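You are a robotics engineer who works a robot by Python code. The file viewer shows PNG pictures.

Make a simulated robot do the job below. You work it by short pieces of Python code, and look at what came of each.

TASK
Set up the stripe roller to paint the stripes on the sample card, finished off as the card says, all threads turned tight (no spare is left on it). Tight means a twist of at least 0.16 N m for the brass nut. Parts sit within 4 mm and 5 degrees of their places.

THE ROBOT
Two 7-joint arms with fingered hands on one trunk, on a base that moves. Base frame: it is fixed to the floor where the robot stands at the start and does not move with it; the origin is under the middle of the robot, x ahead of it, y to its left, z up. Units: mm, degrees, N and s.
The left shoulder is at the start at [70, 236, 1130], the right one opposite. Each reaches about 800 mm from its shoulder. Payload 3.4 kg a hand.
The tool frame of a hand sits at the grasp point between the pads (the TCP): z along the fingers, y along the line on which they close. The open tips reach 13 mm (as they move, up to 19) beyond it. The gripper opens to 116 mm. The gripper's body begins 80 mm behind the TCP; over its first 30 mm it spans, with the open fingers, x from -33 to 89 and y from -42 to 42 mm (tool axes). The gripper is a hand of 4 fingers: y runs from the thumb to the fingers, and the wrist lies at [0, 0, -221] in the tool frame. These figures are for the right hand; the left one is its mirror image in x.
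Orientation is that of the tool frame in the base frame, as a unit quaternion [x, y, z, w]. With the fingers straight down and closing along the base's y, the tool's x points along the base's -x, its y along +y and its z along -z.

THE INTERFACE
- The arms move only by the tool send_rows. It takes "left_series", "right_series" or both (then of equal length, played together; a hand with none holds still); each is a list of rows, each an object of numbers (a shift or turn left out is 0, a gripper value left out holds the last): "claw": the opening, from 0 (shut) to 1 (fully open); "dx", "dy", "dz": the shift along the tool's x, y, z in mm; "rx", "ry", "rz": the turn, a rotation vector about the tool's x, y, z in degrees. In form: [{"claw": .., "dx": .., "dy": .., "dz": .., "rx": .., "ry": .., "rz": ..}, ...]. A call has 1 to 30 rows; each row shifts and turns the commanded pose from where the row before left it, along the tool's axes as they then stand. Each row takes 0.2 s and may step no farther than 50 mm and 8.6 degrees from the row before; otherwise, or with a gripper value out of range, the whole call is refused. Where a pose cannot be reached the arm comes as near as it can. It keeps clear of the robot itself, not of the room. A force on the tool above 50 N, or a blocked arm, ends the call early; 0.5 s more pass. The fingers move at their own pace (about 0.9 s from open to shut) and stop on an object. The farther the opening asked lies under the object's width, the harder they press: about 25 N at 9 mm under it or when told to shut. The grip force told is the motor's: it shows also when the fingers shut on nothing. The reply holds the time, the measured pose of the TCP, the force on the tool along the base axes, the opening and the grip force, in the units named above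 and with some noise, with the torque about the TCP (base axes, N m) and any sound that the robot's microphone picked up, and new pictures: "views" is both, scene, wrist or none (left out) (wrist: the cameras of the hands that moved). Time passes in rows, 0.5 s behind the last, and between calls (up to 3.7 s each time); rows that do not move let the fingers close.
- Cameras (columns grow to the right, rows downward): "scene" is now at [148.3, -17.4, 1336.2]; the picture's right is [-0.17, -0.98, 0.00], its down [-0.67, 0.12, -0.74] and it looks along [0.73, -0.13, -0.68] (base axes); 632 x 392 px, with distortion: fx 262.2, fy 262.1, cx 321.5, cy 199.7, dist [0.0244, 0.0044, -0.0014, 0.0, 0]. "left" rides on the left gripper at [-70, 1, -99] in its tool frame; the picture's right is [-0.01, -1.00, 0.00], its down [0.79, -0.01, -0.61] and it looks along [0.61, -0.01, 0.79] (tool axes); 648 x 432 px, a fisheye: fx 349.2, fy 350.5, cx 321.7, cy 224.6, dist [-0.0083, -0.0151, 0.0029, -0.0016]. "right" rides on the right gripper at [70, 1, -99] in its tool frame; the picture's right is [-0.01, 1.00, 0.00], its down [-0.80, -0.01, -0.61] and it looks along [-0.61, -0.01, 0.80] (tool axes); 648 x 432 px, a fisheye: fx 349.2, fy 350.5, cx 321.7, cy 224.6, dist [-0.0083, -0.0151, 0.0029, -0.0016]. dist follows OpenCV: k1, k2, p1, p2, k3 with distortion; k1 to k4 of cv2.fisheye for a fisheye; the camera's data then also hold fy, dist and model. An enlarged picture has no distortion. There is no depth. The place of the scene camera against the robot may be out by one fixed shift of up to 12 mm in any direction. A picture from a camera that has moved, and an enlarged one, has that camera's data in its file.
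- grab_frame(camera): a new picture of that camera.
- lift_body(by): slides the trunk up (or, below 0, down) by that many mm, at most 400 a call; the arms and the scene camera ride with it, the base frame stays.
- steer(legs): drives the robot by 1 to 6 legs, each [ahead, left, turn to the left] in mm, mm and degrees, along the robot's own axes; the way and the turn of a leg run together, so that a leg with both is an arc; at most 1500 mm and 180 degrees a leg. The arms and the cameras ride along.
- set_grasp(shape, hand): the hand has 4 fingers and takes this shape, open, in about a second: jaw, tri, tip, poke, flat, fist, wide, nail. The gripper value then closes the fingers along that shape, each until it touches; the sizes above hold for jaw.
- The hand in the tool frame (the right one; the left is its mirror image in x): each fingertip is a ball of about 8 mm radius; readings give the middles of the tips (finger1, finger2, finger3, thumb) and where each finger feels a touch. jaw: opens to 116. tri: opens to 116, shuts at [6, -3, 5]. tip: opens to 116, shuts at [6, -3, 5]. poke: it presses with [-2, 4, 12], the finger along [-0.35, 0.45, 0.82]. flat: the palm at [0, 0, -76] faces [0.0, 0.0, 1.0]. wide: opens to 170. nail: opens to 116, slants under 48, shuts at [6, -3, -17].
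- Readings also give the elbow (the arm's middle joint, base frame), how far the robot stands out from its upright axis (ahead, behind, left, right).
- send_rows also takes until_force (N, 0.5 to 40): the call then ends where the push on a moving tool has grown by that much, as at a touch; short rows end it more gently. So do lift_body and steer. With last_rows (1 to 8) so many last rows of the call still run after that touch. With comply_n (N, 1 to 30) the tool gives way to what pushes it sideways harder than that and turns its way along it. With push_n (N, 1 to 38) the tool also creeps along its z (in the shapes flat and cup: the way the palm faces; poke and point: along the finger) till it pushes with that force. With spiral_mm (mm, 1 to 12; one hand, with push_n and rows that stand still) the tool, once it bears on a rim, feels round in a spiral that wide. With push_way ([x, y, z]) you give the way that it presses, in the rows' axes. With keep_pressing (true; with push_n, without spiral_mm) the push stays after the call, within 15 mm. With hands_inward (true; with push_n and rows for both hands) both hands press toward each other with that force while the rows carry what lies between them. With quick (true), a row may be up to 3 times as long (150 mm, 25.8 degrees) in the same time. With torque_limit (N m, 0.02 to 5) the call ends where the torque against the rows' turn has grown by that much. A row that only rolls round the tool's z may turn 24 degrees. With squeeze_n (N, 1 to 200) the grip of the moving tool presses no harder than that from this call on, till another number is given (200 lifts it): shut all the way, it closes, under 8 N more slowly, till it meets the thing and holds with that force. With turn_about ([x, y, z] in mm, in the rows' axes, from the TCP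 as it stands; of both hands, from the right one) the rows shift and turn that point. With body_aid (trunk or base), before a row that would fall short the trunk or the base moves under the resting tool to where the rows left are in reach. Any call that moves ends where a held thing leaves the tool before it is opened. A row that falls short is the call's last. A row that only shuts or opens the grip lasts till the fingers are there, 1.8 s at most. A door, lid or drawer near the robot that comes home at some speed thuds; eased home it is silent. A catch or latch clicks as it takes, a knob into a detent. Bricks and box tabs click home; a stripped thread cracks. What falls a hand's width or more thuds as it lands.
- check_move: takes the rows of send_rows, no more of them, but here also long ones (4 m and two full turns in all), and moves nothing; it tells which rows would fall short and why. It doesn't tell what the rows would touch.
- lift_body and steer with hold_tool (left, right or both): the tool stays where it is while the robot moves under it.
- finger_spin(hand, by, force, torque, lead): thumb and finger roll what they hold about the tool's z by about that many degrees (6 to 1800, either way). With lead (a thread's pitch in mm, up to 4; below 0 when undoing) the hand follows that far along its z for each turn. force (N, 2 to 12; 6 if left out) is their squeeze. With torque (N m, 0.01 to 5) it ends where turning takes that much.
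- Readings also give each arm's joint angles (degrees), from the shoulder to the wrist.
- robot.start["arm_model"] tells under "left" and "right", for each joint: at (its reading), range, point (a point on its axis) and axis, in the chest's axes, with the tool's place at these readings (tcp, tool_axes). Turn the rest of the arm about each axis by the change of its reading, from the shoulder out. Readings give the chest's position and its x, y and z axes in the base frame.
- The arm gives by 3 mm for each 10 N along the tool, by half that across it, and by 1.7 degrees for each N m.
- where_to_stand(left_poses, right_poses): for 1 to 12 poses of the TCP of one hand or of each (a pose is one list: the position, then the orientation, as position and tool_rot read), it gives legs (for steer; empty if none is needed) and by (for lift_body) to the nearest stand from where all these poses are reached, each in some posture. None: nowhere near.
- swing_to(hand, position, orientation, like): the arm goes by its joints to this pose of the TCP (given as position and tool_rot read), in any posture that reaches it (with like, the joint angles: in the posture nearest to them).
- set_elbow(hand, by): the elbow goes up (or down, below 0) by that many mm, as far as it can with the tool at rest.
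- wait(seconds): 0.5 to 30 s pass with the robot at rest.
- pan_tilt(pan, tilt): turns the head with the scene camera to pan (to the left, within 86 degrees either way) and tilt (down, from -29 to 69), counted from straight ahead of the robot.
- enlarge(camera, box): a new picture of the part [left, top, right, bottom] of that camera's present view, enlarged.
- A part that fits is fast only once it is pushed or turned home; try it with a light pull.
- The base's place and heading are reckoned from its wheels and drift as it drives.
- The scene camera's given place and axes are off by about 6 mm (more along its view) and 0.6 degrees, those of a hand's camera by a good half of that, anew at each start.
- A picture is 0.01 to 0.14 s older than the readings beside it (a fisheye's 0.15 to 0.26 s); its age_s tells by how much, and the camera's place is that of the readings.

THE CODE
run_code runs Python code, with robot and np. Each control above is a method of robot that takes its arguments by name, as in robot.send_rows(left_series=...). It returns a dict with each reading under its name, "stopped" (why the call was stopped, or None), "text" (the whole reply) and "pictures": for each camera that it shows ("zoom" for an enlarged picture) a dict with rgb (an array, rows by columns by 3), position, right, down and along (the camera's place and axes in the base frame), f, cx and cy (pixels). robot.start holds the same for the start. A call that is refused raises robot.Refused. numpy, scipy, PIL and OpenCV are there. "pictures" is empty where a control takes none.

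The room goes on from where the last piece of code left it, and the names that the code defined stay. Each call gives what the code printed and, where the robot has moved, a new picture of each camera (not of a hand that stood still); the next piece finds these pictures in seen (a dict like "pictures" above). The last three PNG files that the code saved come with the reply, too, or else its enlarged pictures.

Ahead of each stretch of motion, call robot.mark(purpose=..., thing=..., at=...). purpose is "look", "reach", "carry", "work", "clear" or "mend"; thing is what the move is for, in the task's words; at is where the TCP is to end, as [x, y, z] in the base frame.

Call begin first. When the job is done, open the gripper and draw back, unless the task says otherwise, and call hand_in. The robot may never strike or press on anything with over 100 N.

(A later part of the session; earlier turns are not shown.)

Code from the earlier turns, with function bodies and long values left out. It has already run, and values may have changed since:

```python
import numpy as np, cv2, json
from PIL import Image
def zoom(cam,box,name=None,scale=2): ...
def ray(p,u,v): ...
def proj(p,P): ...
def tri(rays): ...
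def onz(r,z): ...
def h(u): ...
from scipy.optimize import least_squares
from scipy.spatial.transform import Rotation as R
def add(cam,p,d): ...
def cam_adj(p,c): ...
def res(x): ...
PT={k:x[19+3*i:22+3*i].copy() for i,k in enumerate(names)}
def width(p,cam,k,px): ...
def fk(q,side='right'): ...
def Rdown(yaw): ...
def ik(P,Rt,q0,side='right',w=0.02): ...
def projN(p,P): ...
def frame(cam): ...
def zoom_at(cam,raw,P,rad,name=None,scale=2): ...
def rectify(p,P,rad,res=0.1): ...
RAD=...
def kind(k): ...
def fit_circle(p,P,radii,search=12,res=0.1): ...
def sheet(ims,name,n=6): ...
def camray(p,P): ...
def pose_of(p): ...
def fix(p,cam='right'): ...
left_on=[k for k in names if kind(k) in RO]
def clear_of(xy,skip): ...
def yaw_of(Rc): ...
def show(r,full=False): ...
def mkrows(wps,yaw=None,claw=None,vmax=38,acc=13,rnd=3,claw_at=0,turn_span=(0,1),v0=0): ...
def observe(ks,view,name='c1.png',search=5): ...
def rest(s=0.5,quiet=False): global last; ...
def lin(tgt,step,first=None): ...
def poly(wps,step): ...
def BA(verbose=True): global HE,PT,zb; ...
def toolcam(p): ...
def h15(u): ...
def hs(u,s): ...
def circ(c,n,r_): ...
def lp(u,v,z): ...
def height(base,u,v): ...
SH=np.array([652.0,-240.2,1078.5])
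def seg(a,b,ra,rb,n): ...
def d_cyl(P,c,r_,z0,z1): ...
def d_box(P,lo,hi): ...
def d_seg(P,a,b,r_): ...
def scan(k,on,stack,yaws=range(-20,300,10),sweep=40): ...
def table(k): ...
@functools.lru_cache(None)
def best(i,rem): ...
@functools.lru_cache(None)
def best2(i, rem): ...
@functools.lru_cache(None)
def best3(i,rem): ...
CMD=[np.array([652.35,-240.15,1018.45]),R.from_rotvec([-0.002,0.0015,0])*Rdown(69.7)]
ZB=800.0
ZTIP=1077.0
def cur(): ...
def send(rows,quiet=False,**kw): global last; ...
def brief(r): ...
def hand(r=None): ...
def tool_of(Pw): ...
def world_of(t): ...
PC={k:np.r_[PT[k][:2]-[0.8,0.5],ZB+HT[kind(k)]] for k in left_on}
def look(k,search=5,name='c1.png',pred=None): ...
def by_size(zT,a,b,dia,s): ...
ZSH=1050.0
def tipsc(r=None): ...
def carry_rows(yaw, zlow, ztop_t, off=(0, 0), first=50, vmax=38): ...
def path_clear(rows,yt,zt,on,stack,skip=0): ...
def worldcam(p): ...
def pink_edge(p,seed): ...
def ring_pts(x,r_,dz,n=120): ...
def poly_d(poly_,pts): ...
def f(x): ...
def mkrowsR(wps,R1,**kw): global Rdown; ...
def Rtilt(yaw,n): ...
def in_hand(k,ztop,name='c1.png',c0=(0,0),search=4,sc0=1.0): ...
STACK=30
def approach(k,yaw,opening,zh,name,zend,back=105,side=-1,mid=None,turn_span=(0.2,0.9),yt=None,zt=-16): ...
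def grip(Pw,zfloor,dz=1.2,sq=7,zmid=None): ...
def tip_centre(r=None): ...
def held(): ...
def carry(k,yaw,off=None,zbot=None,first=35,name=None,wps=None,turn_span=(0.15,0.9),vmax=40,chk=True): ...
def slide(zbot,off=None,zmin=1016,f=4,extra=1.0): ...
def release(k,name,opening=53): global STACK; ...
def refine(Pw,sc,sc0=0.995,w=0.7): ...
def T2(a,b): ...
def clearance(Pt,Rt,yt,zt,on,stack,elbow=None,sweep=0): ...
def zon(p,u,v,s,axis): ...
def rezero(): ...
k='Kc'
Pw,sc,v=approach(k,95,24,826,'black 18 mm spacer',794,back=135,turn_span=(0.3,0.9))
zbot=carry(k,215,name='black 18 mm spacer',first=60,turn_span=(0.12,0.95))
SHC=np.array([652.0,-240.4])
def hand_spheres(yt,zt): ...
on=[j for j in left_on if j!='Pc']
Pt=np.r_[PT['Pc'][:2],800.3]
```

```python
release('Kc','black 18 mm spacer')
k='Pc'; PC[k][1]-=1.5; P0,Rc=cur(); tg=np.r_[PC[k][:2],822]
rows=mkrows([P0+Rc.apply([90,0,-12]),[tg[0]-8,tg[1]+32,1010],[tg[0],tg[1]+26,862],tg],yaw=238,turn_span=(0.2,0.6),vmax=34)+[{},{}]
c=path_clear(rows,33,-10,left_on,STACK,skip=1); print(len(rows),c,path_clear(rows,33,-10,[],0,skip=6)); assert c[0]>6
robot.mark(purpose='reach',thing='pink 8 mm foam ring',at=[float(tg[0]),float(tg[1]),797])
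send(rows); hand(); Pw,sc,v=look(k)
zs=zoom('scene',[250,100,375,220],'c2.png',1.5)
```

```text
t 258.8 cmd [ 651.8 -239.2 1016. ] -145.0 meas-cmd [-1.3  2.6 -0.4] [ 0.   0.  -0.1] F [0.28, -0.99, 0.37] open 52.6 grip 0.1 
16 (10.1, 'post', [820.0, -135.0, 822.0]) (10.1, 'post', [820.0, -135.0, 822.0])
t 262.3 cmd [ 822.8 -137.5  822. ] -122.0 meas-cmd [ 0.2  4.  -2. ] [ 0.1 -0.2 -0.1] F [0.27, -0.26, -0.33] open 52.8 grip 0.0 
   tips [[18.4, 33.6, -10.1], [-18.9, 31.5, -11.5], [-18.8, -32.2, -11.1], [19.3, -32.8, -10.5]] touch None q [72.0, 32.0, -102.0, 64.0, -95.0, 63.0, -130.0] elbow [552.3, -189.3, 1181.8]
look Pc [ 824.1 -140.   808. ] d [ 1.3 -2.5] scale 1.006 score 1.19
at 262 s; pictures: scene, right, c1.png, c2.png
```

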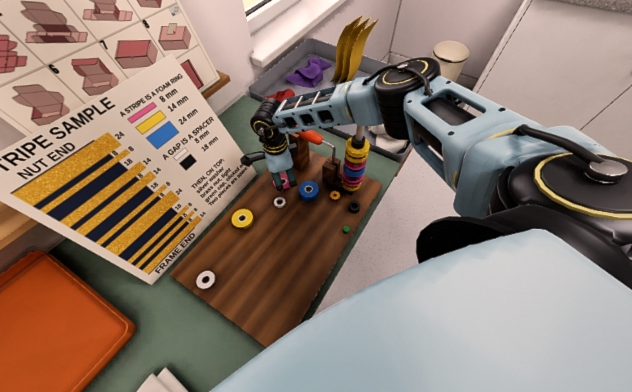

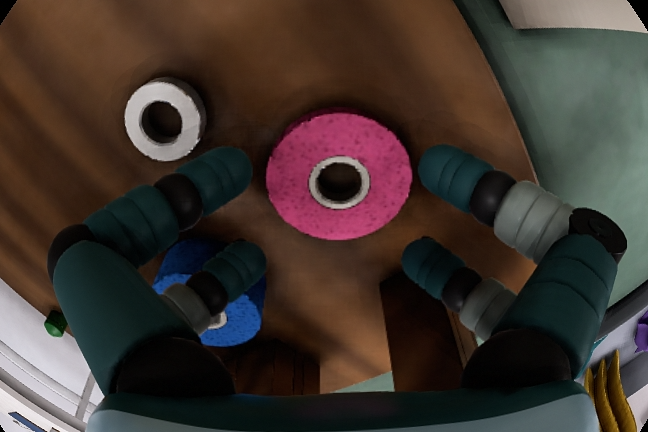

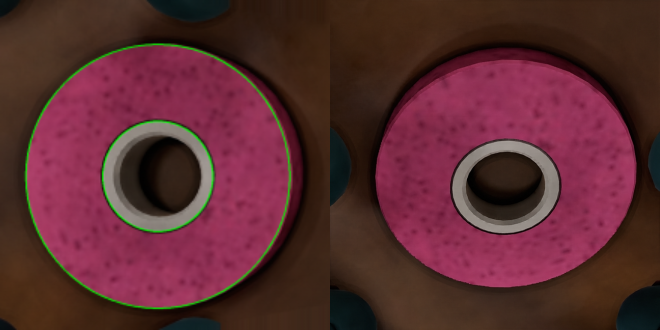

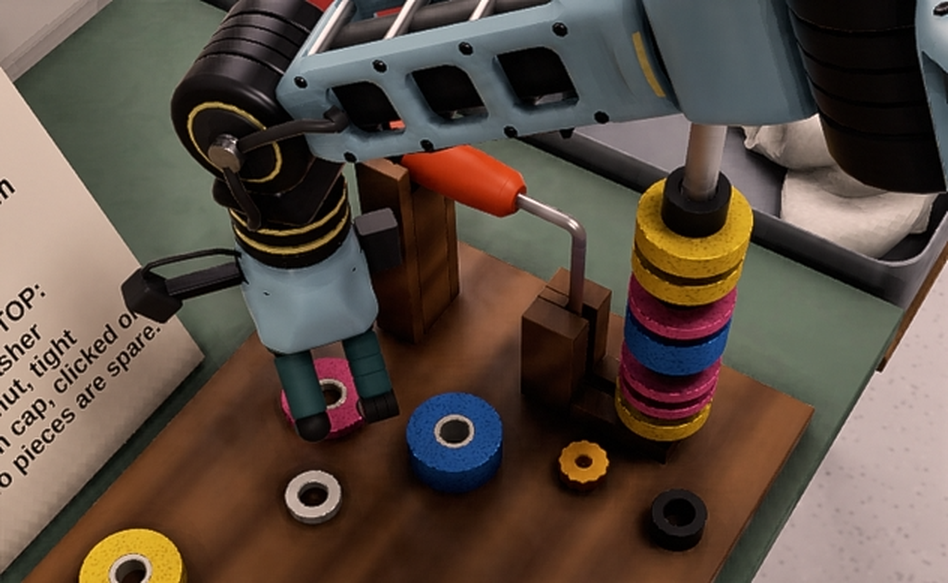

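```python
Pw=refine(Pw,sc,0.997,0.9); print(Pw)
zt_=grip(Pw,793,dz=2.0,sq=7,zmid=817)
robot.mark(purpose='carry',thing='pink 8 mm foam ring',at=[652,-240,1016])
send([dict(dz=-4),dict(dz=-8),{}]); hand(); ih=in_hand(k,-11,name='c1.png')
```

```text
[ 824.38983963 -139.46914193  808.91473197]
t 264.4 cmd [ 824.4 -139.5  799.3] -122.0 meas-cmd [0.5 2.4 0. ] [ 0.2 -0.3 -0.1] F [-0.7, -0.3, -0.2] open 52.7 grip 0.0 | STOP stopped in row 7 (right hand): the force on the tool changed by as muc
   tips [[18.4, 33.6, -10.1], [-18.9, 31.5, -11.5], [-18.8, -32.2, -11.1], [18.8, -32.9, -10.0]] touch [[16.0, 33.7, -1.4], None, None, None] q [69.0, 29.0, -102.0, 58.0, -94.0, 61.0, -133.0] elbow [555.5, -179.0, 1170.1]
t 265.4 cmd [ 824.4 -139.5  797.3] -122.0 meas-cmd [ 0.8  2.2 -0. ] [ 0.1 -0.2 -0.1] F [-0.07, -0.09, 1.43] open 42.3 grip 5.1 
   tips [[19.2, 27.9, -13.6], [-19.3, 25.5, -14.7], [-19.0, -27.5, -14.6], [18.9, -25.8, -15.9]] touch [[17.3, 23.2, -9.5], [-16.6, 22.5, -11.7], [-15.3, -22.7, -10.5], [15.9, -22.4, -10.8]] q [69.0, 29.0, -102.0, 58.0, -94.0, 61.0, -133.0] elbow [559.2, -177.0, 1167.6]
t 266.3 cmd [ 824.4 -139.5  809.3] -122.0 meas-cmd [ 1.   1.8 -2.9] [ 0.1 -0.2 -0.1] F [0.4, -0.7, 0.3] open 39.8 grip 6.6 
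   tips [[19.1, 25.2, -14.9], [-19.9, 24.0, -16.4], [-18.7, -24.8, -16.3], [18.9, -26.3, -16.3]] touch [[14.3, 23.7, -6.7], [-14.5, 23.0, -7.1], [-14.0, -24.2, -7.1], [13.9, -24.3, -7.4]] q [70.0, 30.0, -102.0, 60.0, -94.0, 62.0, -132.0] elbow [554.0, -184.1, 1175.5]
in hand Pc [  2.1   -0.35 -11.  ] scale 0.964 by size [-0.34 -0.21 -7.69] score 1.0
at 266 s; pictures: scene, right, c1.png
```

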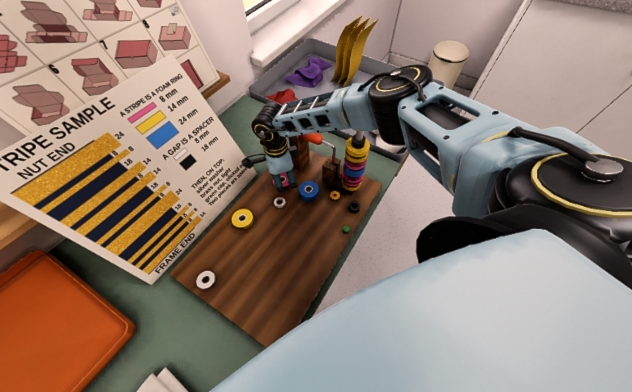

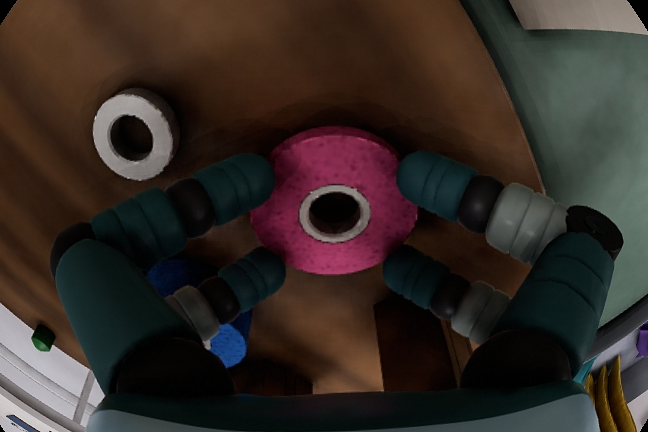

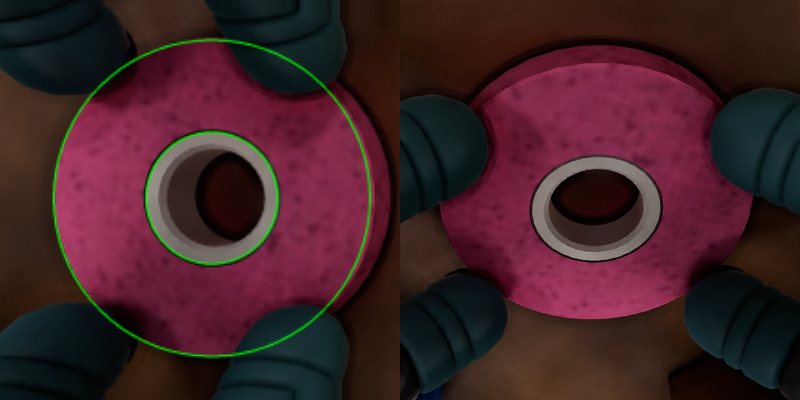

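```python
pA=zoom('right',[240,110,430,290])
last=robot.wait(seconds=1.5); hand(); print(last['right_grasp_force']); ih=in_hand(k,-8.3,name='c1.png')
pB=zoom('right',[240,110,430,290],'c2.png',1.4)
a=cv2.cvtColor(pA['rgb'],cv2.COLOR_RGB2GRAY).astype(np.float32)[230:490,190:450]; b=cv2.cvtColor(pB['rgb'],cv2.COLOR_RGB2GRAY).astype(np.float32)[230:490,190:450]
print(cv2.phaseCorrelate(a,b,cv2.createHanningWindow(a.shape[::-1],cv2.CV_32F)),'px per mm',pB['f']/113)
```

```text
tips [[19.1, 25.2, -14.9], [-19.9, 24.0, -16.4], [-18.7, -24.8, -16.3], [18.9, -26.3, -16.3]] touch [[13.8, 23.7, -7.4], [-13.5, 22.6, -7.3], [-13.8, -23.5, -7.0], [14.2, -24.4, -7.1]] q [70.0, 30.0, -102.0, 60.0, -94.0, 62.0, -132.0] elbow [554.0, -184.1, 1175.5]
6.6
in hand Pc [-0.05 -0.2  -8.3 ] scale 0.997 by size [-0.25 -0.19 -8.03] score 1.01
((0.13395531972770414, 0.8550340304526003), 0.9303810190794727) px per mm 9.858407079646017
at 268 s; pictures: scene, c1.png, c2.png
```

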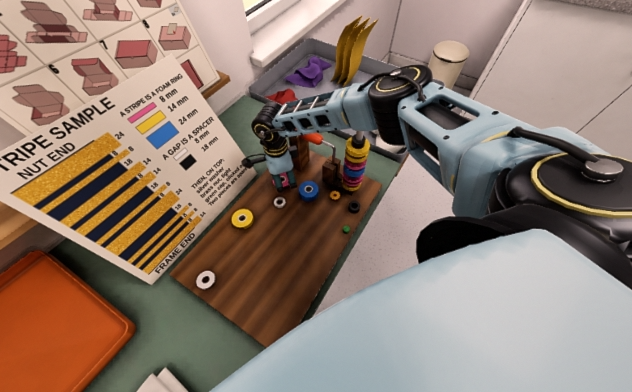

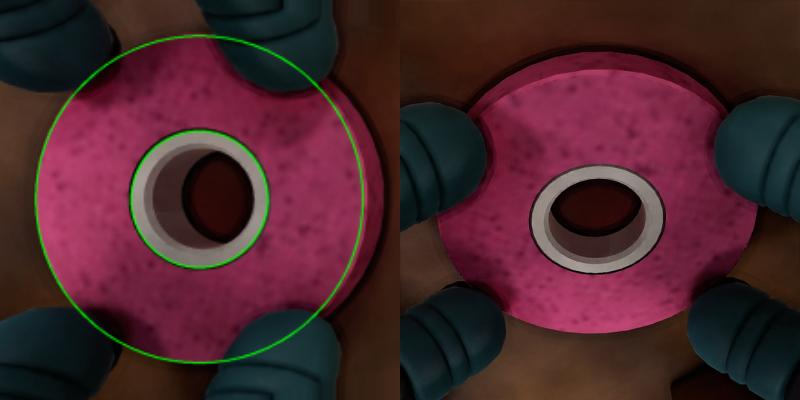

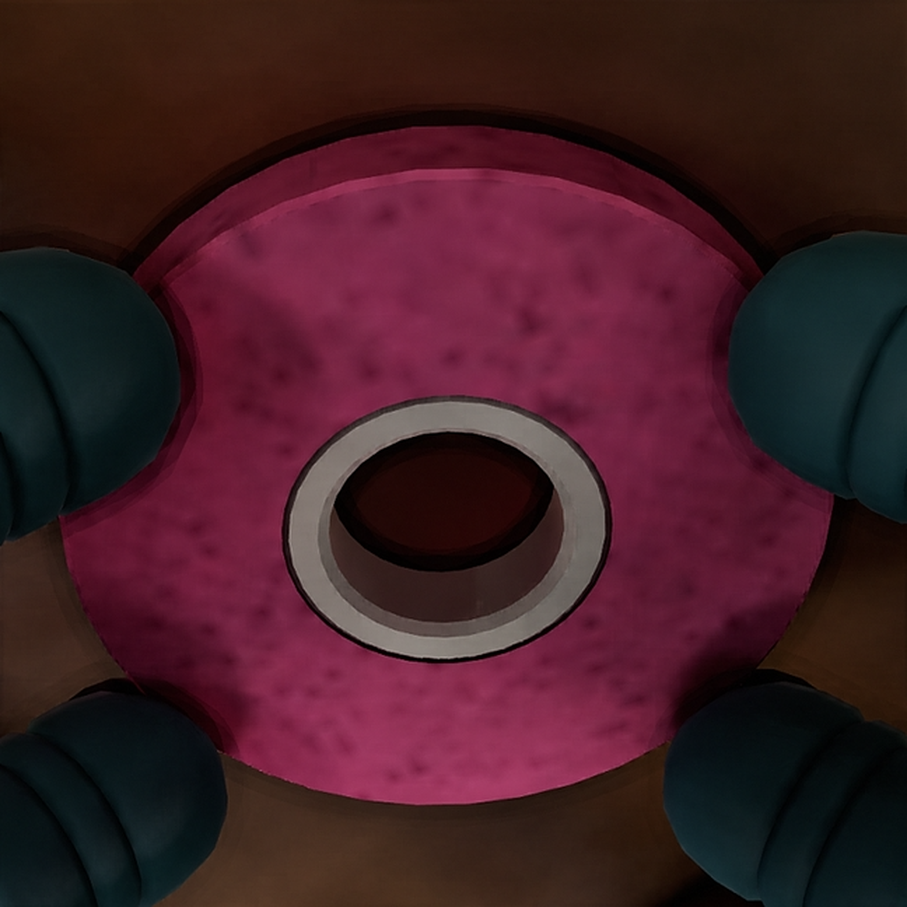

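```python
P0,_=cur()
zbot=carry(k,245,zbot=-0.3,name='pink 8 mm foam ring',wps=[P0+[0,3,25],[P0[0]-5,P0[1]+30,875],[P0[0]-35,P0[1]+30,1040],[735,-165,1082]],vmax=32)
if held():
    ih=in_hand(k,-8.3,name='c1.png'); slide(zbot)
```

```text
rows 21 clear (13.9, 'post', [823.0, -132.0, 838.0]) off [ 0.45 -0.47]
t 272.4 cmd [ 652.2 -241.  1054.7] -115.0 meas-cmd [-1.7  1.7 -3. ] [-0.  -0.2 -0. ] F [0.0, -0.3, 0.6] open 39.1 grip 6.8 
   tips [[19.1, 25.2, -14.9], [-19.9, 24.0, -16.4], [-18.7, -24.8, -16.3], [18.9, -26.3, -16.3]] touch [[14.1, 24.1, -6.4], [-14.2, 23.4, -8.0], [-14.7, -23.3, -7.3], [14.0, -23.4, -7.2]] q [94.0, 83.0, -93.0, 113.0, -89.0, 91.0, -141.0] elbow [345.7, -279.6, 1264.7]
in hand Pc [-0.1 -0.2 -8.3] scale 1.006 by size [ 0.3  -0.22 -8.84] score 0.96
t 274.9 cmd [ 652.2 -241.  1016. ] -115.0 meas-cmd [-0.6  1.9 -1.3] [-0.  -0.2 -0. ] F [0.6, 0.2, -0.2] open 38.6 grip 6.7 
   tips [[19.1, 25.2, -14.9], [-18.7, 23.4, -17.4], [-18.7, -24.8, -16.3], [18.9, -26.3, -16.3]] touch [[14.3, 24.5, -6.5], [-14.5, 23.0, -7.7], [-13.4, -23.6, -6.3], [13.3, -24.1, -7.3]] q [90.0, 83.0, -95.0, 113.0, -92.0, 85.0, -141.0] elbow [347.7, -281.8, 1260.2]
at 275 s; pictures: scene, right, c1.png
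```

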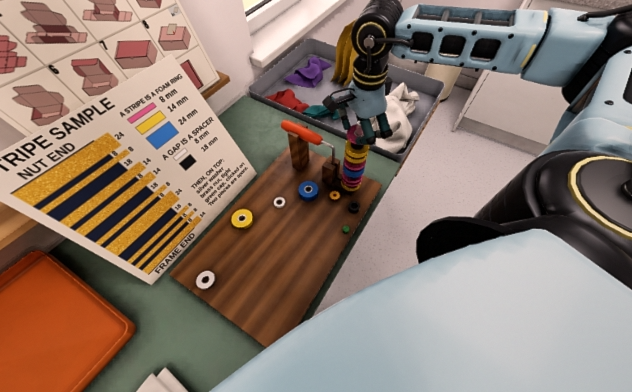

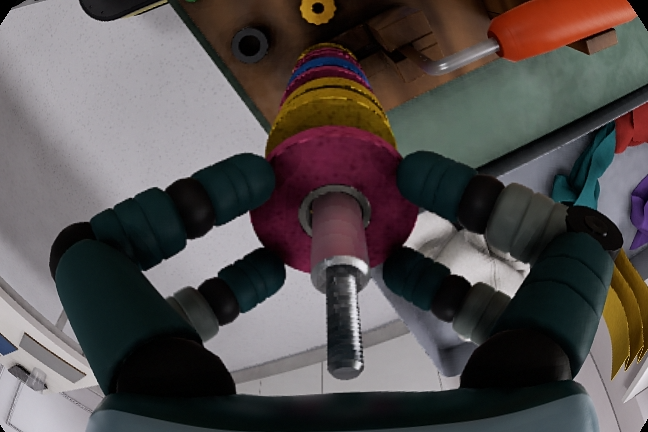

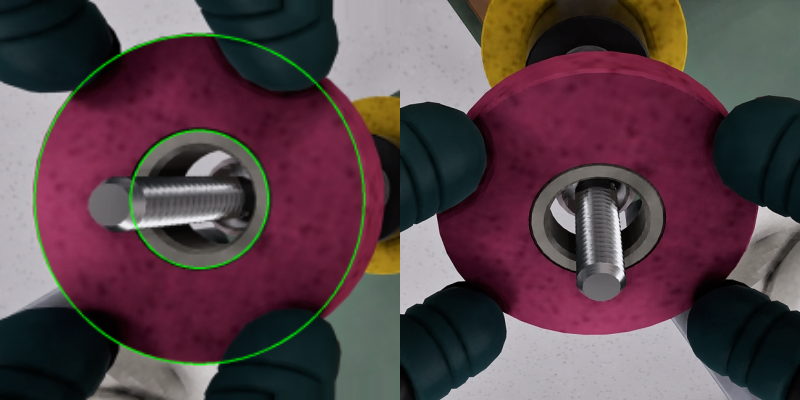

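```python
rezero()
release('Pc','pink 8 mm foam ring')
k='We'; PC[k][:2]+=[1,-3]; P0,Rc=cur(); tg=np.r_[PC[k][:2],816]
rows=mkrows([P0+Rc.apply([35,0,-22]),P0+Rc.apply([110,0,-22]),[tg[0]-10,tg[1]-5,900],tg],yaw=250,claw=22/116,claw_at=0.35,turn_span=(0.3,0.9))+[{},{}]
c=path_clear(rows,33,-10,left_on,STACK,skip=1); print(len(rows),c); assert c[0]>5
robot.mark(purpose='reach',thing='white 8 mm spacer',at=[float(tg[0]),float(tg[1]),791])
send(rows); hand(); Pw,sc,v=look(k)
```

```text
z rezero -1.2
t 276.0 cmd [ 652.2 -241.  1014.8] -115.0 meas-cmd [-0.4  1.7 -0.4] [-0.1 -0.2 -0. ] F [0.32, 0.04, 0.08] open 52.8 grip 0.0 
15 (12.8, 'stack', [657.0, -231.0, 1022.0])
t 279.5 cmd [783.1 -80.7 816. ] -110.0 meas-cmd [ 1.5  4.1 -2.3] [ 0.  -0.3 -0.1] F [0.13, 0.07, -0.03] open 22.3 grip 0.1 
   tips [[18.7, 18.6, -18.1], [-18.8, 18.8, -17.7], [-19.6, -19.3, -18.4], [19.6, -19.6, -16.5]] touch None q [71.0, 35.0, -104.0, 80.0, -102.0, 62.0, -126.0] elbow [541.3, -198.3, 1181.4]
look We [781.1 -81.9 808. ] d [-2.  -1.1] scale 1.027 score 0.87
at 280 s; pictures: scene, right, c1.png
```

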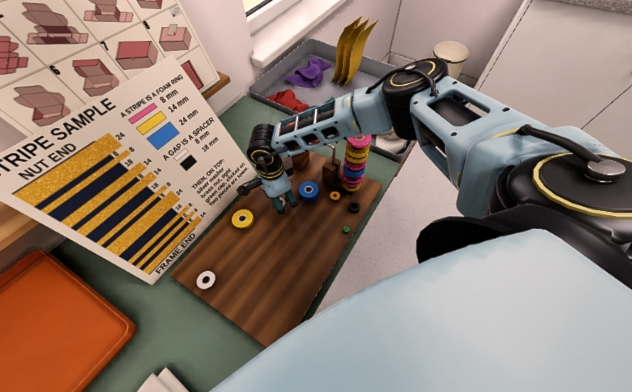

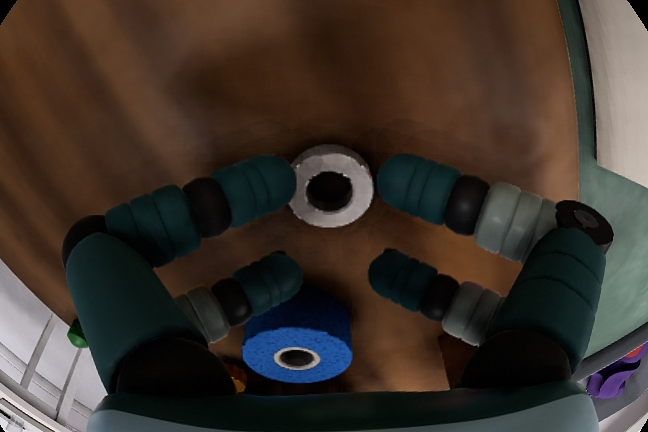

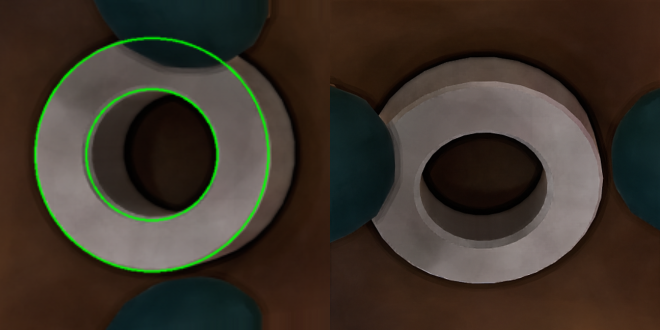

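```python
Pw=refine(Pw,sc,1.003,0.9); print(Pw)
zt_=grip(Pw,786,dz=1.0,sq=7,zmid=811)
if held() and all(last['right_touch']):
    P0,_=cur()
    zbot=carry(k,260,zbot=-7.0,name='white 8 mm spacer',wps=[P0+[0,0,70],[745,-125,1040],[715,-165,1076]])
    if held(): slide(zbot)
```

```text
[781.59269846 -80.4821475  810.26302402]
t 281.6 cmd [781.6 -80.5 792. ] -110.0 meas-cmd [-0.3  2.   0. ] [ 0.  -0.3 -0.1] F [0.8, 0.1, 1.0] open 22.1 grip 0.1 | STOP stopped in row 7 (right hand): the force on the tool changed by as muc
   tips [[18.7, 18.6, -18.1], [-18.8, 18.8, -17.7], [-19.6, -19.3, -18.4], [19.6, -19.6, -16.5]] touch [None, None, None, [18.1, -16.4, -8.1]] q [69.0, 34.0, -105.0, 77.0, -103.0, 60.0, -127.0] elbow [540.1, -191.9, 1172.1]
t 282.9 cmd [781.6 -80.5 791. ] -110.0 meas-cmd [ 1.8  3.1 -0.2] [ 0.  -0.3 -0.1] F [-0.01, -0.15, 0.76] open 7.8 grip 6.5 
   tips [[19.4, 8.8, -19.7], [-19.4, 11.3, -19.3], [-19.1, -10.0, -19.5], [18.6, -11.3, -18.9]] touch [[13.0, 6.5, -17.3], [-13.8, 6.8, -16.2], [-12.3, -6.9, -17.3], [13.7, -7.6, -16.9]] q [69.0, 33.0, -105.0, 76.0, -103.0, 60.0, -127.0] elbow [544.1, -194.7, 1168.0]
rows 19 clear (15.3, 'shaft', [660.0, -233.0, 1082.0]) off [-0.16 -0.3 ]
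t 287.7 cmd [ 652.3 -240.3 1048. ] -100.0 meas-cmd [-0.8  2.  -2.1] [-0.  -0.3 -0.3] F [-0.5, 0.1, 0.5] open 6.5 grip 7.5 
   tips [[19.4, 8.8, -19.7], [-18.3, 11.0, -18.0], [-19.1, -10.0, -19.5], [18.8, -10.9, -19.0]] touch [[13.7, 7.2, -15.5], [-14.6, 6.6, -14.6], [-15.0, -6.9, -15.7], [13.5, -5.5, -14.3]] q [94.0, 83.0, -94.0, 114.0, -90.0, 90.0, -156.0] elbow [345.7, -283.3, 1265.7]
t 289.9 cmd [ 652.3 -240.3 1016. ] -100.0 meas-cmd [-1.2  2.7 -0.4] [-0.  -0.3 -0.3] F [0.9, -0.2, -0.2] open 6.4 grip 6.8 
   tips [[19.4, 8.8, -19.7], [-18.3, 11.0, -18.0], [-19.1, -10.0, -19.5], [18.8, -10.9, -19.0]] touch [[13.6, 6.4, -13.9], [-14.0, 6.1, -14.9], [-14.0, -7.0, -13.7], [14.0, -6.4, -14.0]] q [91.0, 83.0, -95.0, 114.0, -92.0, 85.0, -155.0] elbow [347.6, -279.3, 1261.1]
at 290 s; pictures: scene, right
```

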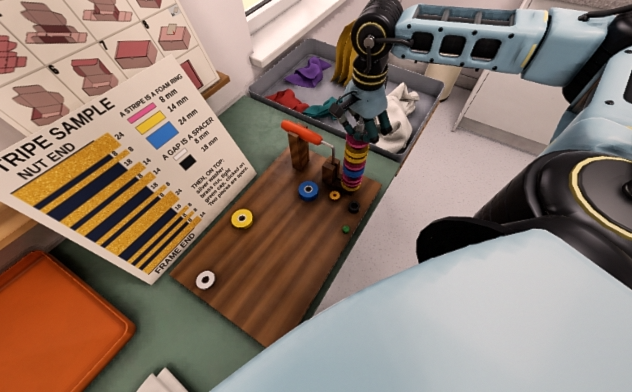

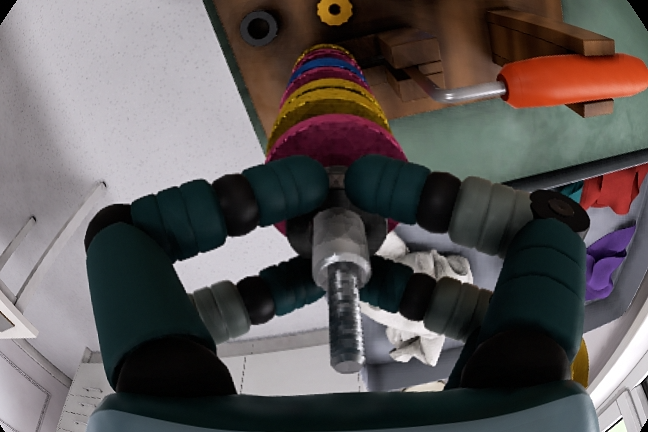

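```python
chest=np.array(last['chest position']); Rch=R.from_matrix(np.array(last['chest axes']).T)
qn=np.array(last['right_joint angles']); p_,R_,pts=fk(qn); print('fk check',Rch.apply(p_)+chest,last['right_position'],Rch.apply(pts[3])+chest,last['right_elbow'])
def ik_elb(P,Rt,zel,q0):
    Pl=Rch.inv().apply(P-chest); Rl=(Rch.inv()*Rt).as_matrix()
    def f(q):
        p,Rm,pts=fk(q); return np.r_[p-Pl,np.degrees(R.from_matrix(Rm@Rl.T).as_rotvec())*3,0.3*(Rch.apply(pts[3])[2]+chest[2]-zel)]
    s=least_squares(f,q0,max_nfev=60); return s.x,Rch.apply(fk(s.x)[2][3])+chest,np.linalg.norm(s.fun)
def arm_clear(Pt,Rt,el,stack):
    W_=Pt+Rt.apply([0,0,-221]); fa=(W_-el)/np.linalg.norm(W_-el); ax=np.cross(fa,Rt.apply([0,0,1])); ax/=np.linalg.norm(ax)
    out=[]
    for ex in (np.array(seg(W_-ax*20,W_+ax*20,38,38,3)),np.array(seg(W_-fa*40,el,42,46,25))):
        out.append(round(float(min((d_cyl(ex[:,:3],SH,8,800,1079)-ex[:,3]).min(),(d_cyl(ex[:,:3],SH,28,822,828+stack)-ex[:,3]).min())),1))
    return out
for name,Pt,Rt,st in [('Bb',np.r_[PT['Bb'][:2],802],Rdown(270),192),('nut 2tip',np.r_[PT['nut'][:2]+[6,18],793],Rdown(252),224),('cap',np.r_[PT['cap'][:2],793],Rdown(200),224)]:
    for zel in (1190,1160,1130,1100,1070,1040):
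        q,el,e=ik_elb(Pt,Rt,zel,np.array([65,50,-100,95,-110,62,-130.])); print(name,zel,q.round(0),el.round(0),round(e,1),arm_clear(Pt,Rt,el,st))
```

```text
fk check [ 650.42646722 -235.64035817 1015.86835121] [651.1, -237.6, 1015.6] [ 348.65101757 -282.58486795 1261.1290804 ] [347.6, -279.3, 1261.1]
Bb 1190 [  72.   47. -108.   84. -101.   58. -154.] [ 499. -237. 1190.] 0.0 [51.6, 6.0]
Bb 1160 [  60.   48.  -91.   84. -109.   65. -156.] [ 480. -236. 1160.] 0.0 [51.0, 7.0]
Bb 1130 [  47.   47.  -73.   84. -117.   72. -159.] [ 464. -228. 1130.] 0.0 [50.2, 9.7]
Bb 1100 [  36.   44.  -57.   84. -125.   79. -163.] [ 450. -212. 1100.] 0.0 [49.1, 7.6]
Bb 1070 [  27.   38.  -42.   84. -135.   85. -169.] [ 440. -189. 1070.] 0.0 [47.6, 10.3]
Bb 1040 [  20.   29.  -26.   84. -147.   91. -177.] [ 434. -153. 1040.] 0.0 [45.6, 19.0]
nut 2tip 1190 [  67.   59. -106.   96. -109.   56. -134.] [ 446. -261. 1190.] 0.0 [-2.2, -11.1]
nut 2tip 1160 [  50.   60.  -85.   96. -115.   64. -137.] [ 424. -256. 1160.] 0.0 [-2.9, -8.6]
nut 2tip 1130 [  34.   57.  -65.   96. -121.   70. -141.] [ 405. -245. 1130.] 0.0 [-3.7, -5.9]
nut 2tip 1100 [  22.   52.  -47.   96. -128.   77. -145.] [ 390. -228. 1100.] 0.0 [-4.7, -2.9]
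nut 2tip 1070 [  13.   45.  -33.   96. -135.   83. -151.] [ 379. -203. 1070.] 0.0 [-5.7, 0.6]
nut 2tip 1040 [   6.   36.  -20.   96. -144.   90. -158.] [ 372. -168. 1040.] 0.0 [-6.9, 5.3]
cap 1190 [  57.   69. -104.  117. -126.   58.  -66.] [ 391. -272. 1190.] 0.0 [53.8, 67.5]
cap 1160 [  30.   69.  -74.  117. -129.   65.  -72.] [ 361. -263. 1160.] 0.0 [53.5, 70.9]
cap 1130 [   9.   64.  -50.  117. -133.   71.  -78.] [ 336. -247. 1130.] 0.0 [53.4, 74.8]
cap 1100 [  -4.   57.  -33.  117. -138.   78.  -85.] [ 314. -223. 1100.] 0.0 [53.6, 79.0]
cap 1070 [ -12.   48.  -21.  117. -143.   84.  -93.] [ 296. -191. 1070.] 0.0 [54.1, 83.7]
cap 1040 [ -17.   36.  -12.  117. -151.   90. -102.] [ 284. -146. 1040.] 0.0 [55.2, 89.1]
at 290 s; pictures: none, as the robot has not moved
```

```python
def Rlean(yaw,tilt,az=None):
    az=yaw-180 if az is None else az
    t=np.radians(tilt); return Rtilt(yaw,[np.sin(t)*np.cos(np.radians(az)),np.sin(t)*np.sin(np.radians(az)),np.cos(t)])
RB=Rlean(268,6); cB=np.r_[PT['Bb'][:2],814.0]; Pt=cB-RB.apply([0,0,-13.8])
on=[j for j in left_on if j!='Bb']
q,el,e=ik_elb(Pt,RB,1175,np.array([65,50,-100,95,-110,62,-130.])); print(Pt,q.round(0),el.round(0),arm_clear(Pt,RB,el,192),clearance(Pt,RB,33,-10,on,192,sweep=30),clearance(Pt,RB,33,-10,on,192,sweep=170))
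release('We','white 8 mm spacer')
k='Bb'; PC[k][:2]=PT['Bb'][:2]+[0,-7.5]; P0,Rc=cur(); tg=np.r_[PC[k][:2],814.0]-RB.apply([0,0,-13.8])+[0,0,36]
rows=mkrowsR([P0+Rc.apply([30,0,-28]),P0+Rc.apply([115,0,-28]),[tg[0]-6,tg[1]+34,985],[tg[0],tg[1]+14,872],tg],RB,turn_span=(0.3,0.7),vmax=32)+[{},{}]
c=path_clear(rows,33,-10,left_on,STACK,skip=1); print(len(rows),c,path_clear(rows,33,-10,[],STACK,skip=5)); assert c[0]>5
robot.mark(purpose='reach',thing='blue 24 mm foam ring',at=[float(tg[0]),float(tg[1]),801])
send(rows); hand()
print(arm_clear(np.array(last['right_position']),CMD[1],np.array(last['right_elbow']),STACK))
zs=zoom('scene',[265,100,390,220],'c2.png',1.6); zl=zoom('left',[490,50,648,215],'c3.png',1.4); zr=zoom('right',[240,95,430,275],'c1.png',1)
```

```text
[ 738.7216877  -151.73199206  800.27559784] [  67.   46. -102.   86. -112.   64. -146.] [ 498. -232. 1175.] [68.4, 17.9] (7.794240620624548, 'nut') (7.794240620624548, 'nut')
t 291.2 cmd [ 652.3 -240.3 1016. ] -100.0 meas-cmd [-1.5  2.6 -0.3] [-0.  -0.3 -0.3] F [0.01, -0.04, -0.1] open 52.8 grip 0.1 
15 (8.7, 'post', [738.0, -159.0, 836.0]) (8.7, 'post', [738.0, -159.0, 836.0])
t 294.4 cmd [ 738.7 -159.2  836.3] -92.0 meas-cmd [1.2 2.8 0.3] [ 0.2  0.  -0.4] F [0.15, -0.41, -0.51] open 53.0 grip 0.1 
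   tips [[18.3, 32.4, -10.3], [-18.6, 32.6, -10.1], [-19.0, -32.1, -10.2], [19.2, -32.7, -9.6]] touch None q [75.0, 49.0, -107.0, 91.0, -107.0, 65.0, -145.0] elbow [494.9, -238.9, 1202.6]
[72.8, 24.3]
at 294 s; pictures: scene, right, c2.png, c3.png, c1.png
```

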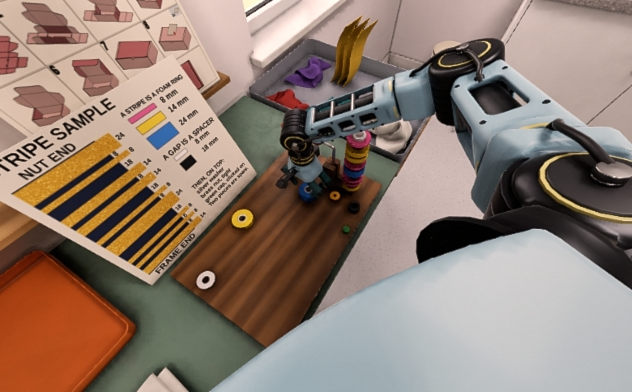

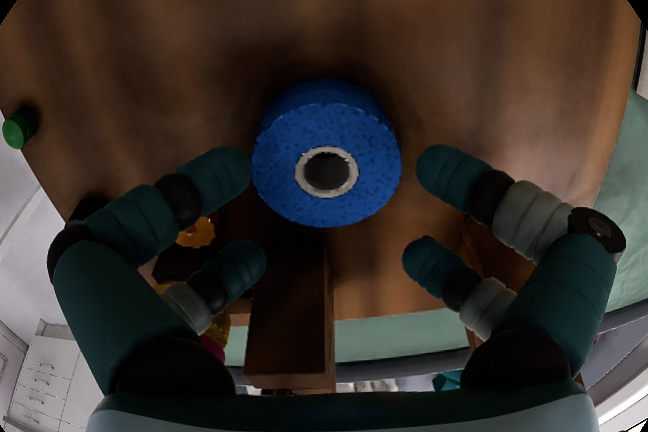

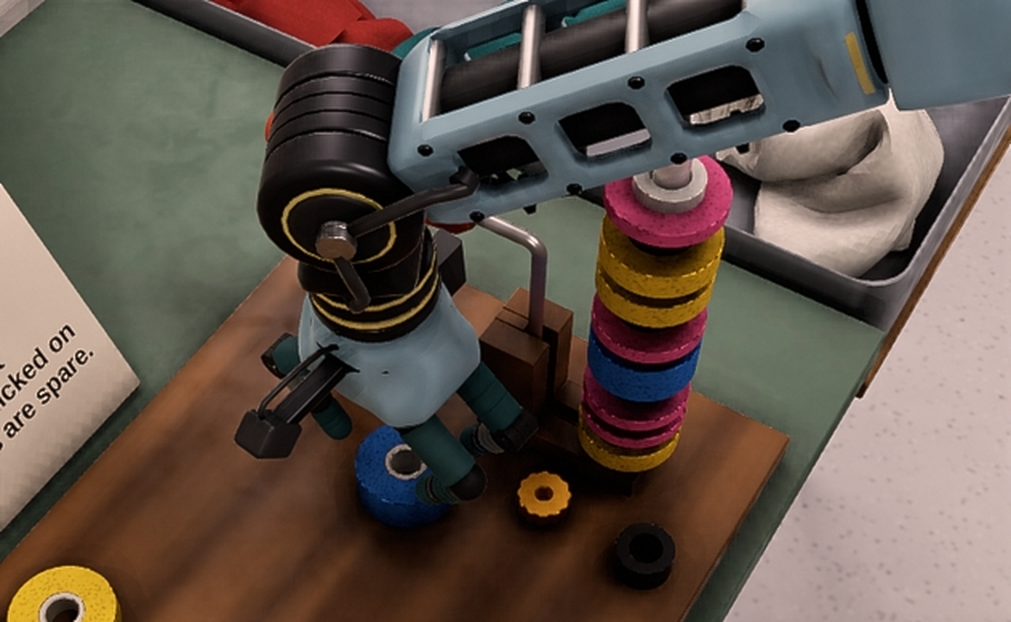

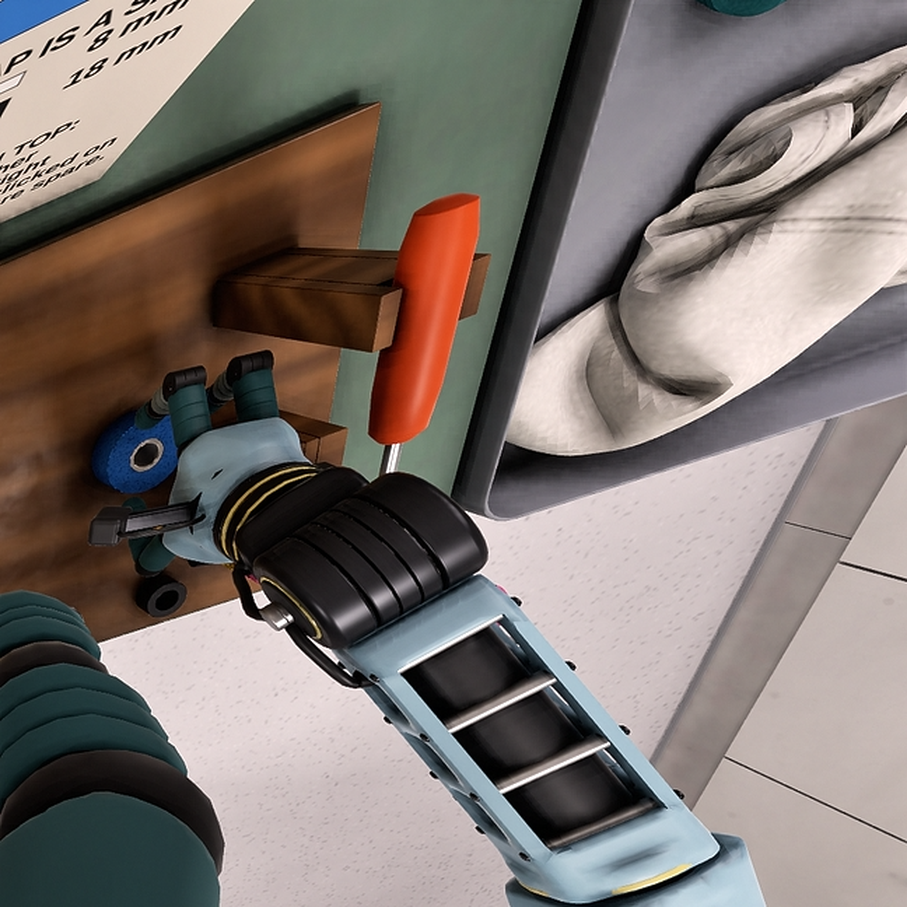

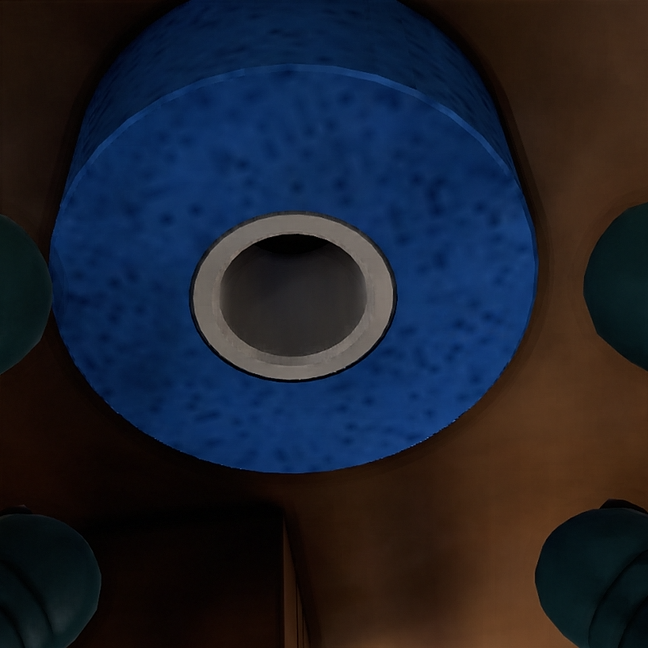

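```python
def lookw(k,search=5,name='c1.png',pred=None,sc0=0.997,w=0.9):
    raw=worldcam(frame('right')); P=PC[k] if pred is None else pred; rad=RAD[kind(k)]
    z=worldcam(zoom_at('right',raw,P,max(rad)+search+3)); c,sc,v,im=fit_circle(z,P,rad,search=search)
    c2=z['position']+(c-z['position'])*(1+w*(sc0/sc-1)); print('look',k,c.round(1),'scale',round(sc,3),'score',round(float(v),2),'refined',c2.round(1))
    if name: Image.fromarray(np.hstack([cv2.resize(im,(330,330)),cv2.resize(z['rgb'],(330,330),interpolation=cv2.INTER_AREA)])).save(name)
    return c2
Pw=lookw('Bb')
Lf=fix(zl,'left'); Pm=np.array(last['right_position']); W_=Pm+CMD[1].apply([0,0,-221]); el=np.array(last['right_elbow']); fa=(W_-el)/np.linalg.norm(W_-el); ax=np.cross(fa,CMD[1].apply([0,0,1])); ax/=np.linalg.norm(ax); up=np.cross(ax,fa)
im=cv2.resize(zl['rgb'],None,fx=1.4,fy=1.4,interpolation=cv2.INTER_CUBIC)
sq=lambda c,a,b:np.array([c+ax*a+up*b,c-ax*a+up*b,c-ax*a-up*b,c+ax*a-up*b])
for pts_ in [circ(W_+ax*40,ax,33),circ(W_-ax*40,ax,33),sq(W_-fa*50,35,30),sq(W_-fa*180,35,33)]:
    cv2.polylines(im,[((projN(Lf,pts_)+.5)*1.4).round().astype(np.int32)],True,(0,255,0),1)
Image.fromarray(im).save('c2.png')
```

```text
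look Bb [ 736.4 -156.1  824. ] scale 0.994 score 1.11 refined [ 736.4 -156.3  823.7]
at 294 s; pictures: c1.png, c2.png
```

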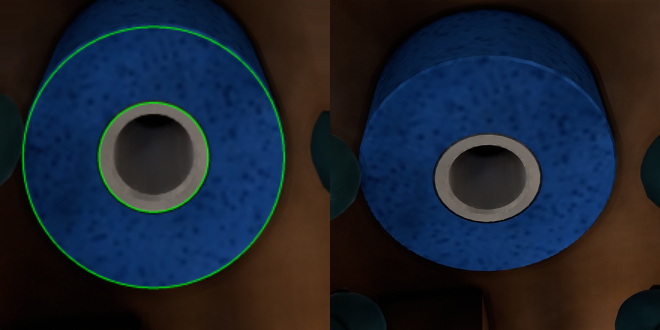

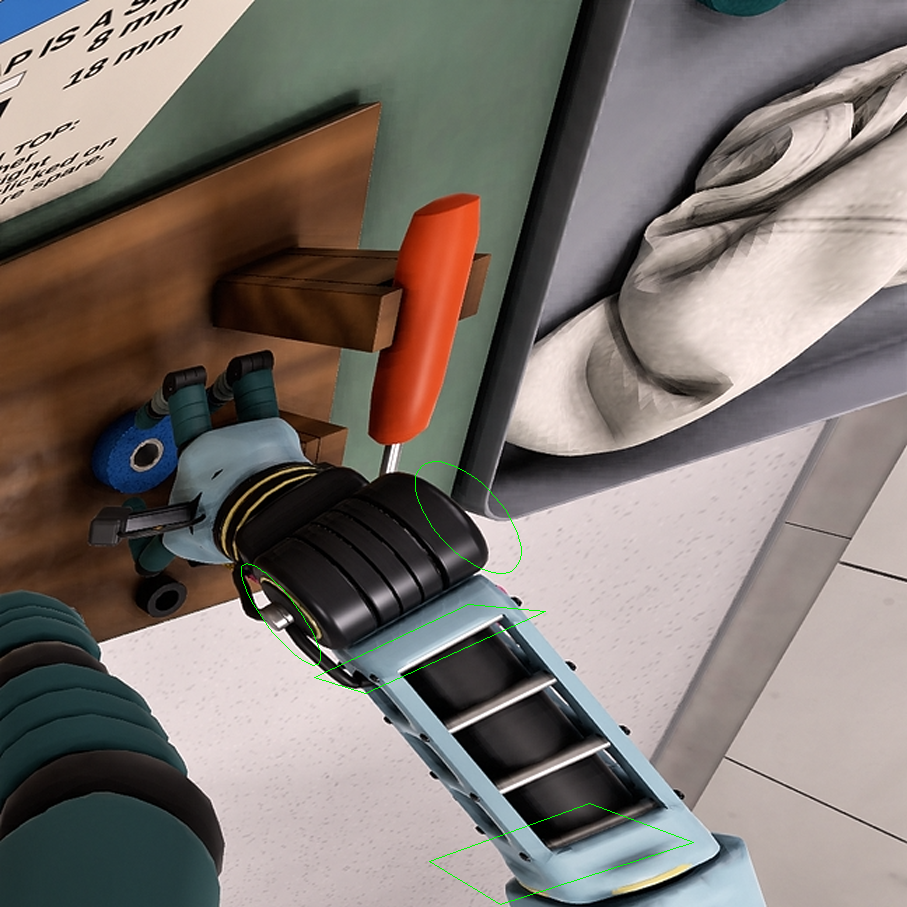

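```python
xy=Pw[:2]-RB.apply([0,0,-12.5])[:2]
zt_=grip(np.r_[xy,0],803,dz=1.5,sq=8,zmid=831)
assert held() and all(last['right_touch'])
P0,Rc=cur(); tc=np.r_[tip_centre(),tipsc()[2]]; cw=world_of(tc); print('ring axis by tips',cw,'seen',Pw)
RP=R.from_euler('z',-10,degrees=True)*RB; d_=RP.apply(tc); zb_=P0[2]-ZB; xy=SHC-d_[:2]; zo=ZTIP+zb_+13
rows=mkrowsR([P0+[0,2,30],[P0[0],P0[1]+26,880],[P0[0]-14,P0[1]+26,1040],[700,-160,zo],[xy[0]+22,xy[1]+38,zo+2],np.r_[xy,zo]],RP,acc=10,vmax=36,turn_span=(0.55,0.95))
rows+=[dict(zip(('dx','dy','dz'),map(float,RP.inv().apply([0,0,-v])))) for v in np.array([.25,.35,.28,.12])*(zo-(ZSH+5+zb_))]
c=path_clear(rows[:-4],27,-14,[j for j in left_on if j!=k],STACK,skip=2); print(len(rows),c); assert c[0]>5
robot.mark(purpose='carry',thing='blue 24 mm foam ring',at=[float(xy[0]),float(xy[1]),float(ZB+27.5+STACK+zb_)])
send(rows); hand(); left_on.remove(k)
zr=zoom('right',[240,130,430,330],'c1.png',1); zl=zoom('left',[575,130,648,225],'c3.png',1.4)
```

```text
t 296.5 cmd [ 736.3 -157.6  803. ] -92.0 meas-cmd [-0.4  4.  -1. ] [ 0.2  0.  -0.4] F [0.4, 0.4, -0.5] open 53.0 grip 0.0 
   tips [[18.3, 32.4, -10.3], [-18.6, 32.6, -10.1], [-19.0, -32.1, -10.2], [19.2, -32.7, -9.6]] touch None q [71.0, 46.0, -108.0, 87.0, -109.0, 62.0, -145.0] elbow [500.2, -235.7, 1188.4]
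t 297.7 cmd [ 736.3 -157.8  801.5] -92.0 meas-cmd [ 0.4  3.9 -0.1] [ 0.2  0.  -0.4] F [-0.39, -0.05, 0.06] open 45.7 grip 8.2 
   tips [[18.8, 27.3, -13.6], [-19.5, 27.9, -14.4], [-19.9, -26.2, -14.3], [19.2, -27.7, -13.3]] touch [[16.1, 22.9, -14.2], [-15.9, 23.0, -13.5], [-15.7, -21.7, -13.5], [16.4, -22.7, -13.9]] q [71.0, 46.0, -108.0, 87.0, -109.0, 62.0, -145.0] elbow [498.0, -235.4, 1186.4]
ring axis by tips [ 736.69997437 -156.20431046  815.3151934 ] seen [ 736.36954189 -156.34290958  823.71672774]
19 (14.7, 'post', [736.0, -154.0, 830.0])
t 302.1 cmd [ 651.3 -241.9 1056.5] -102.0 meas-cmd [-2.9  2.7 -2.2] [ 0.  -0.1  0.2] F [0.1, 0.0, -0.9] open 45.2 grip 7.7 
   tips [[18.8, 27.3, -13.6], [-19.5, 27.9, -14.4], [-19.9, -26.2, -14.3], [19.2, -27.7, -13.3]] touch [[16.9, 23.0, -13.5], [-16.0, 23.4, -14.3], [-16.5, -21.7, -13.8], [16.4, -22.8, -14.2]] q [94.0, 82.0, -92.0, 116.0, -94.0, 94.0, -150.0] elbow [354.0, -281.6, 1270.6]
at 302 s; pictures: scene, right, c1.png, c3.png
```

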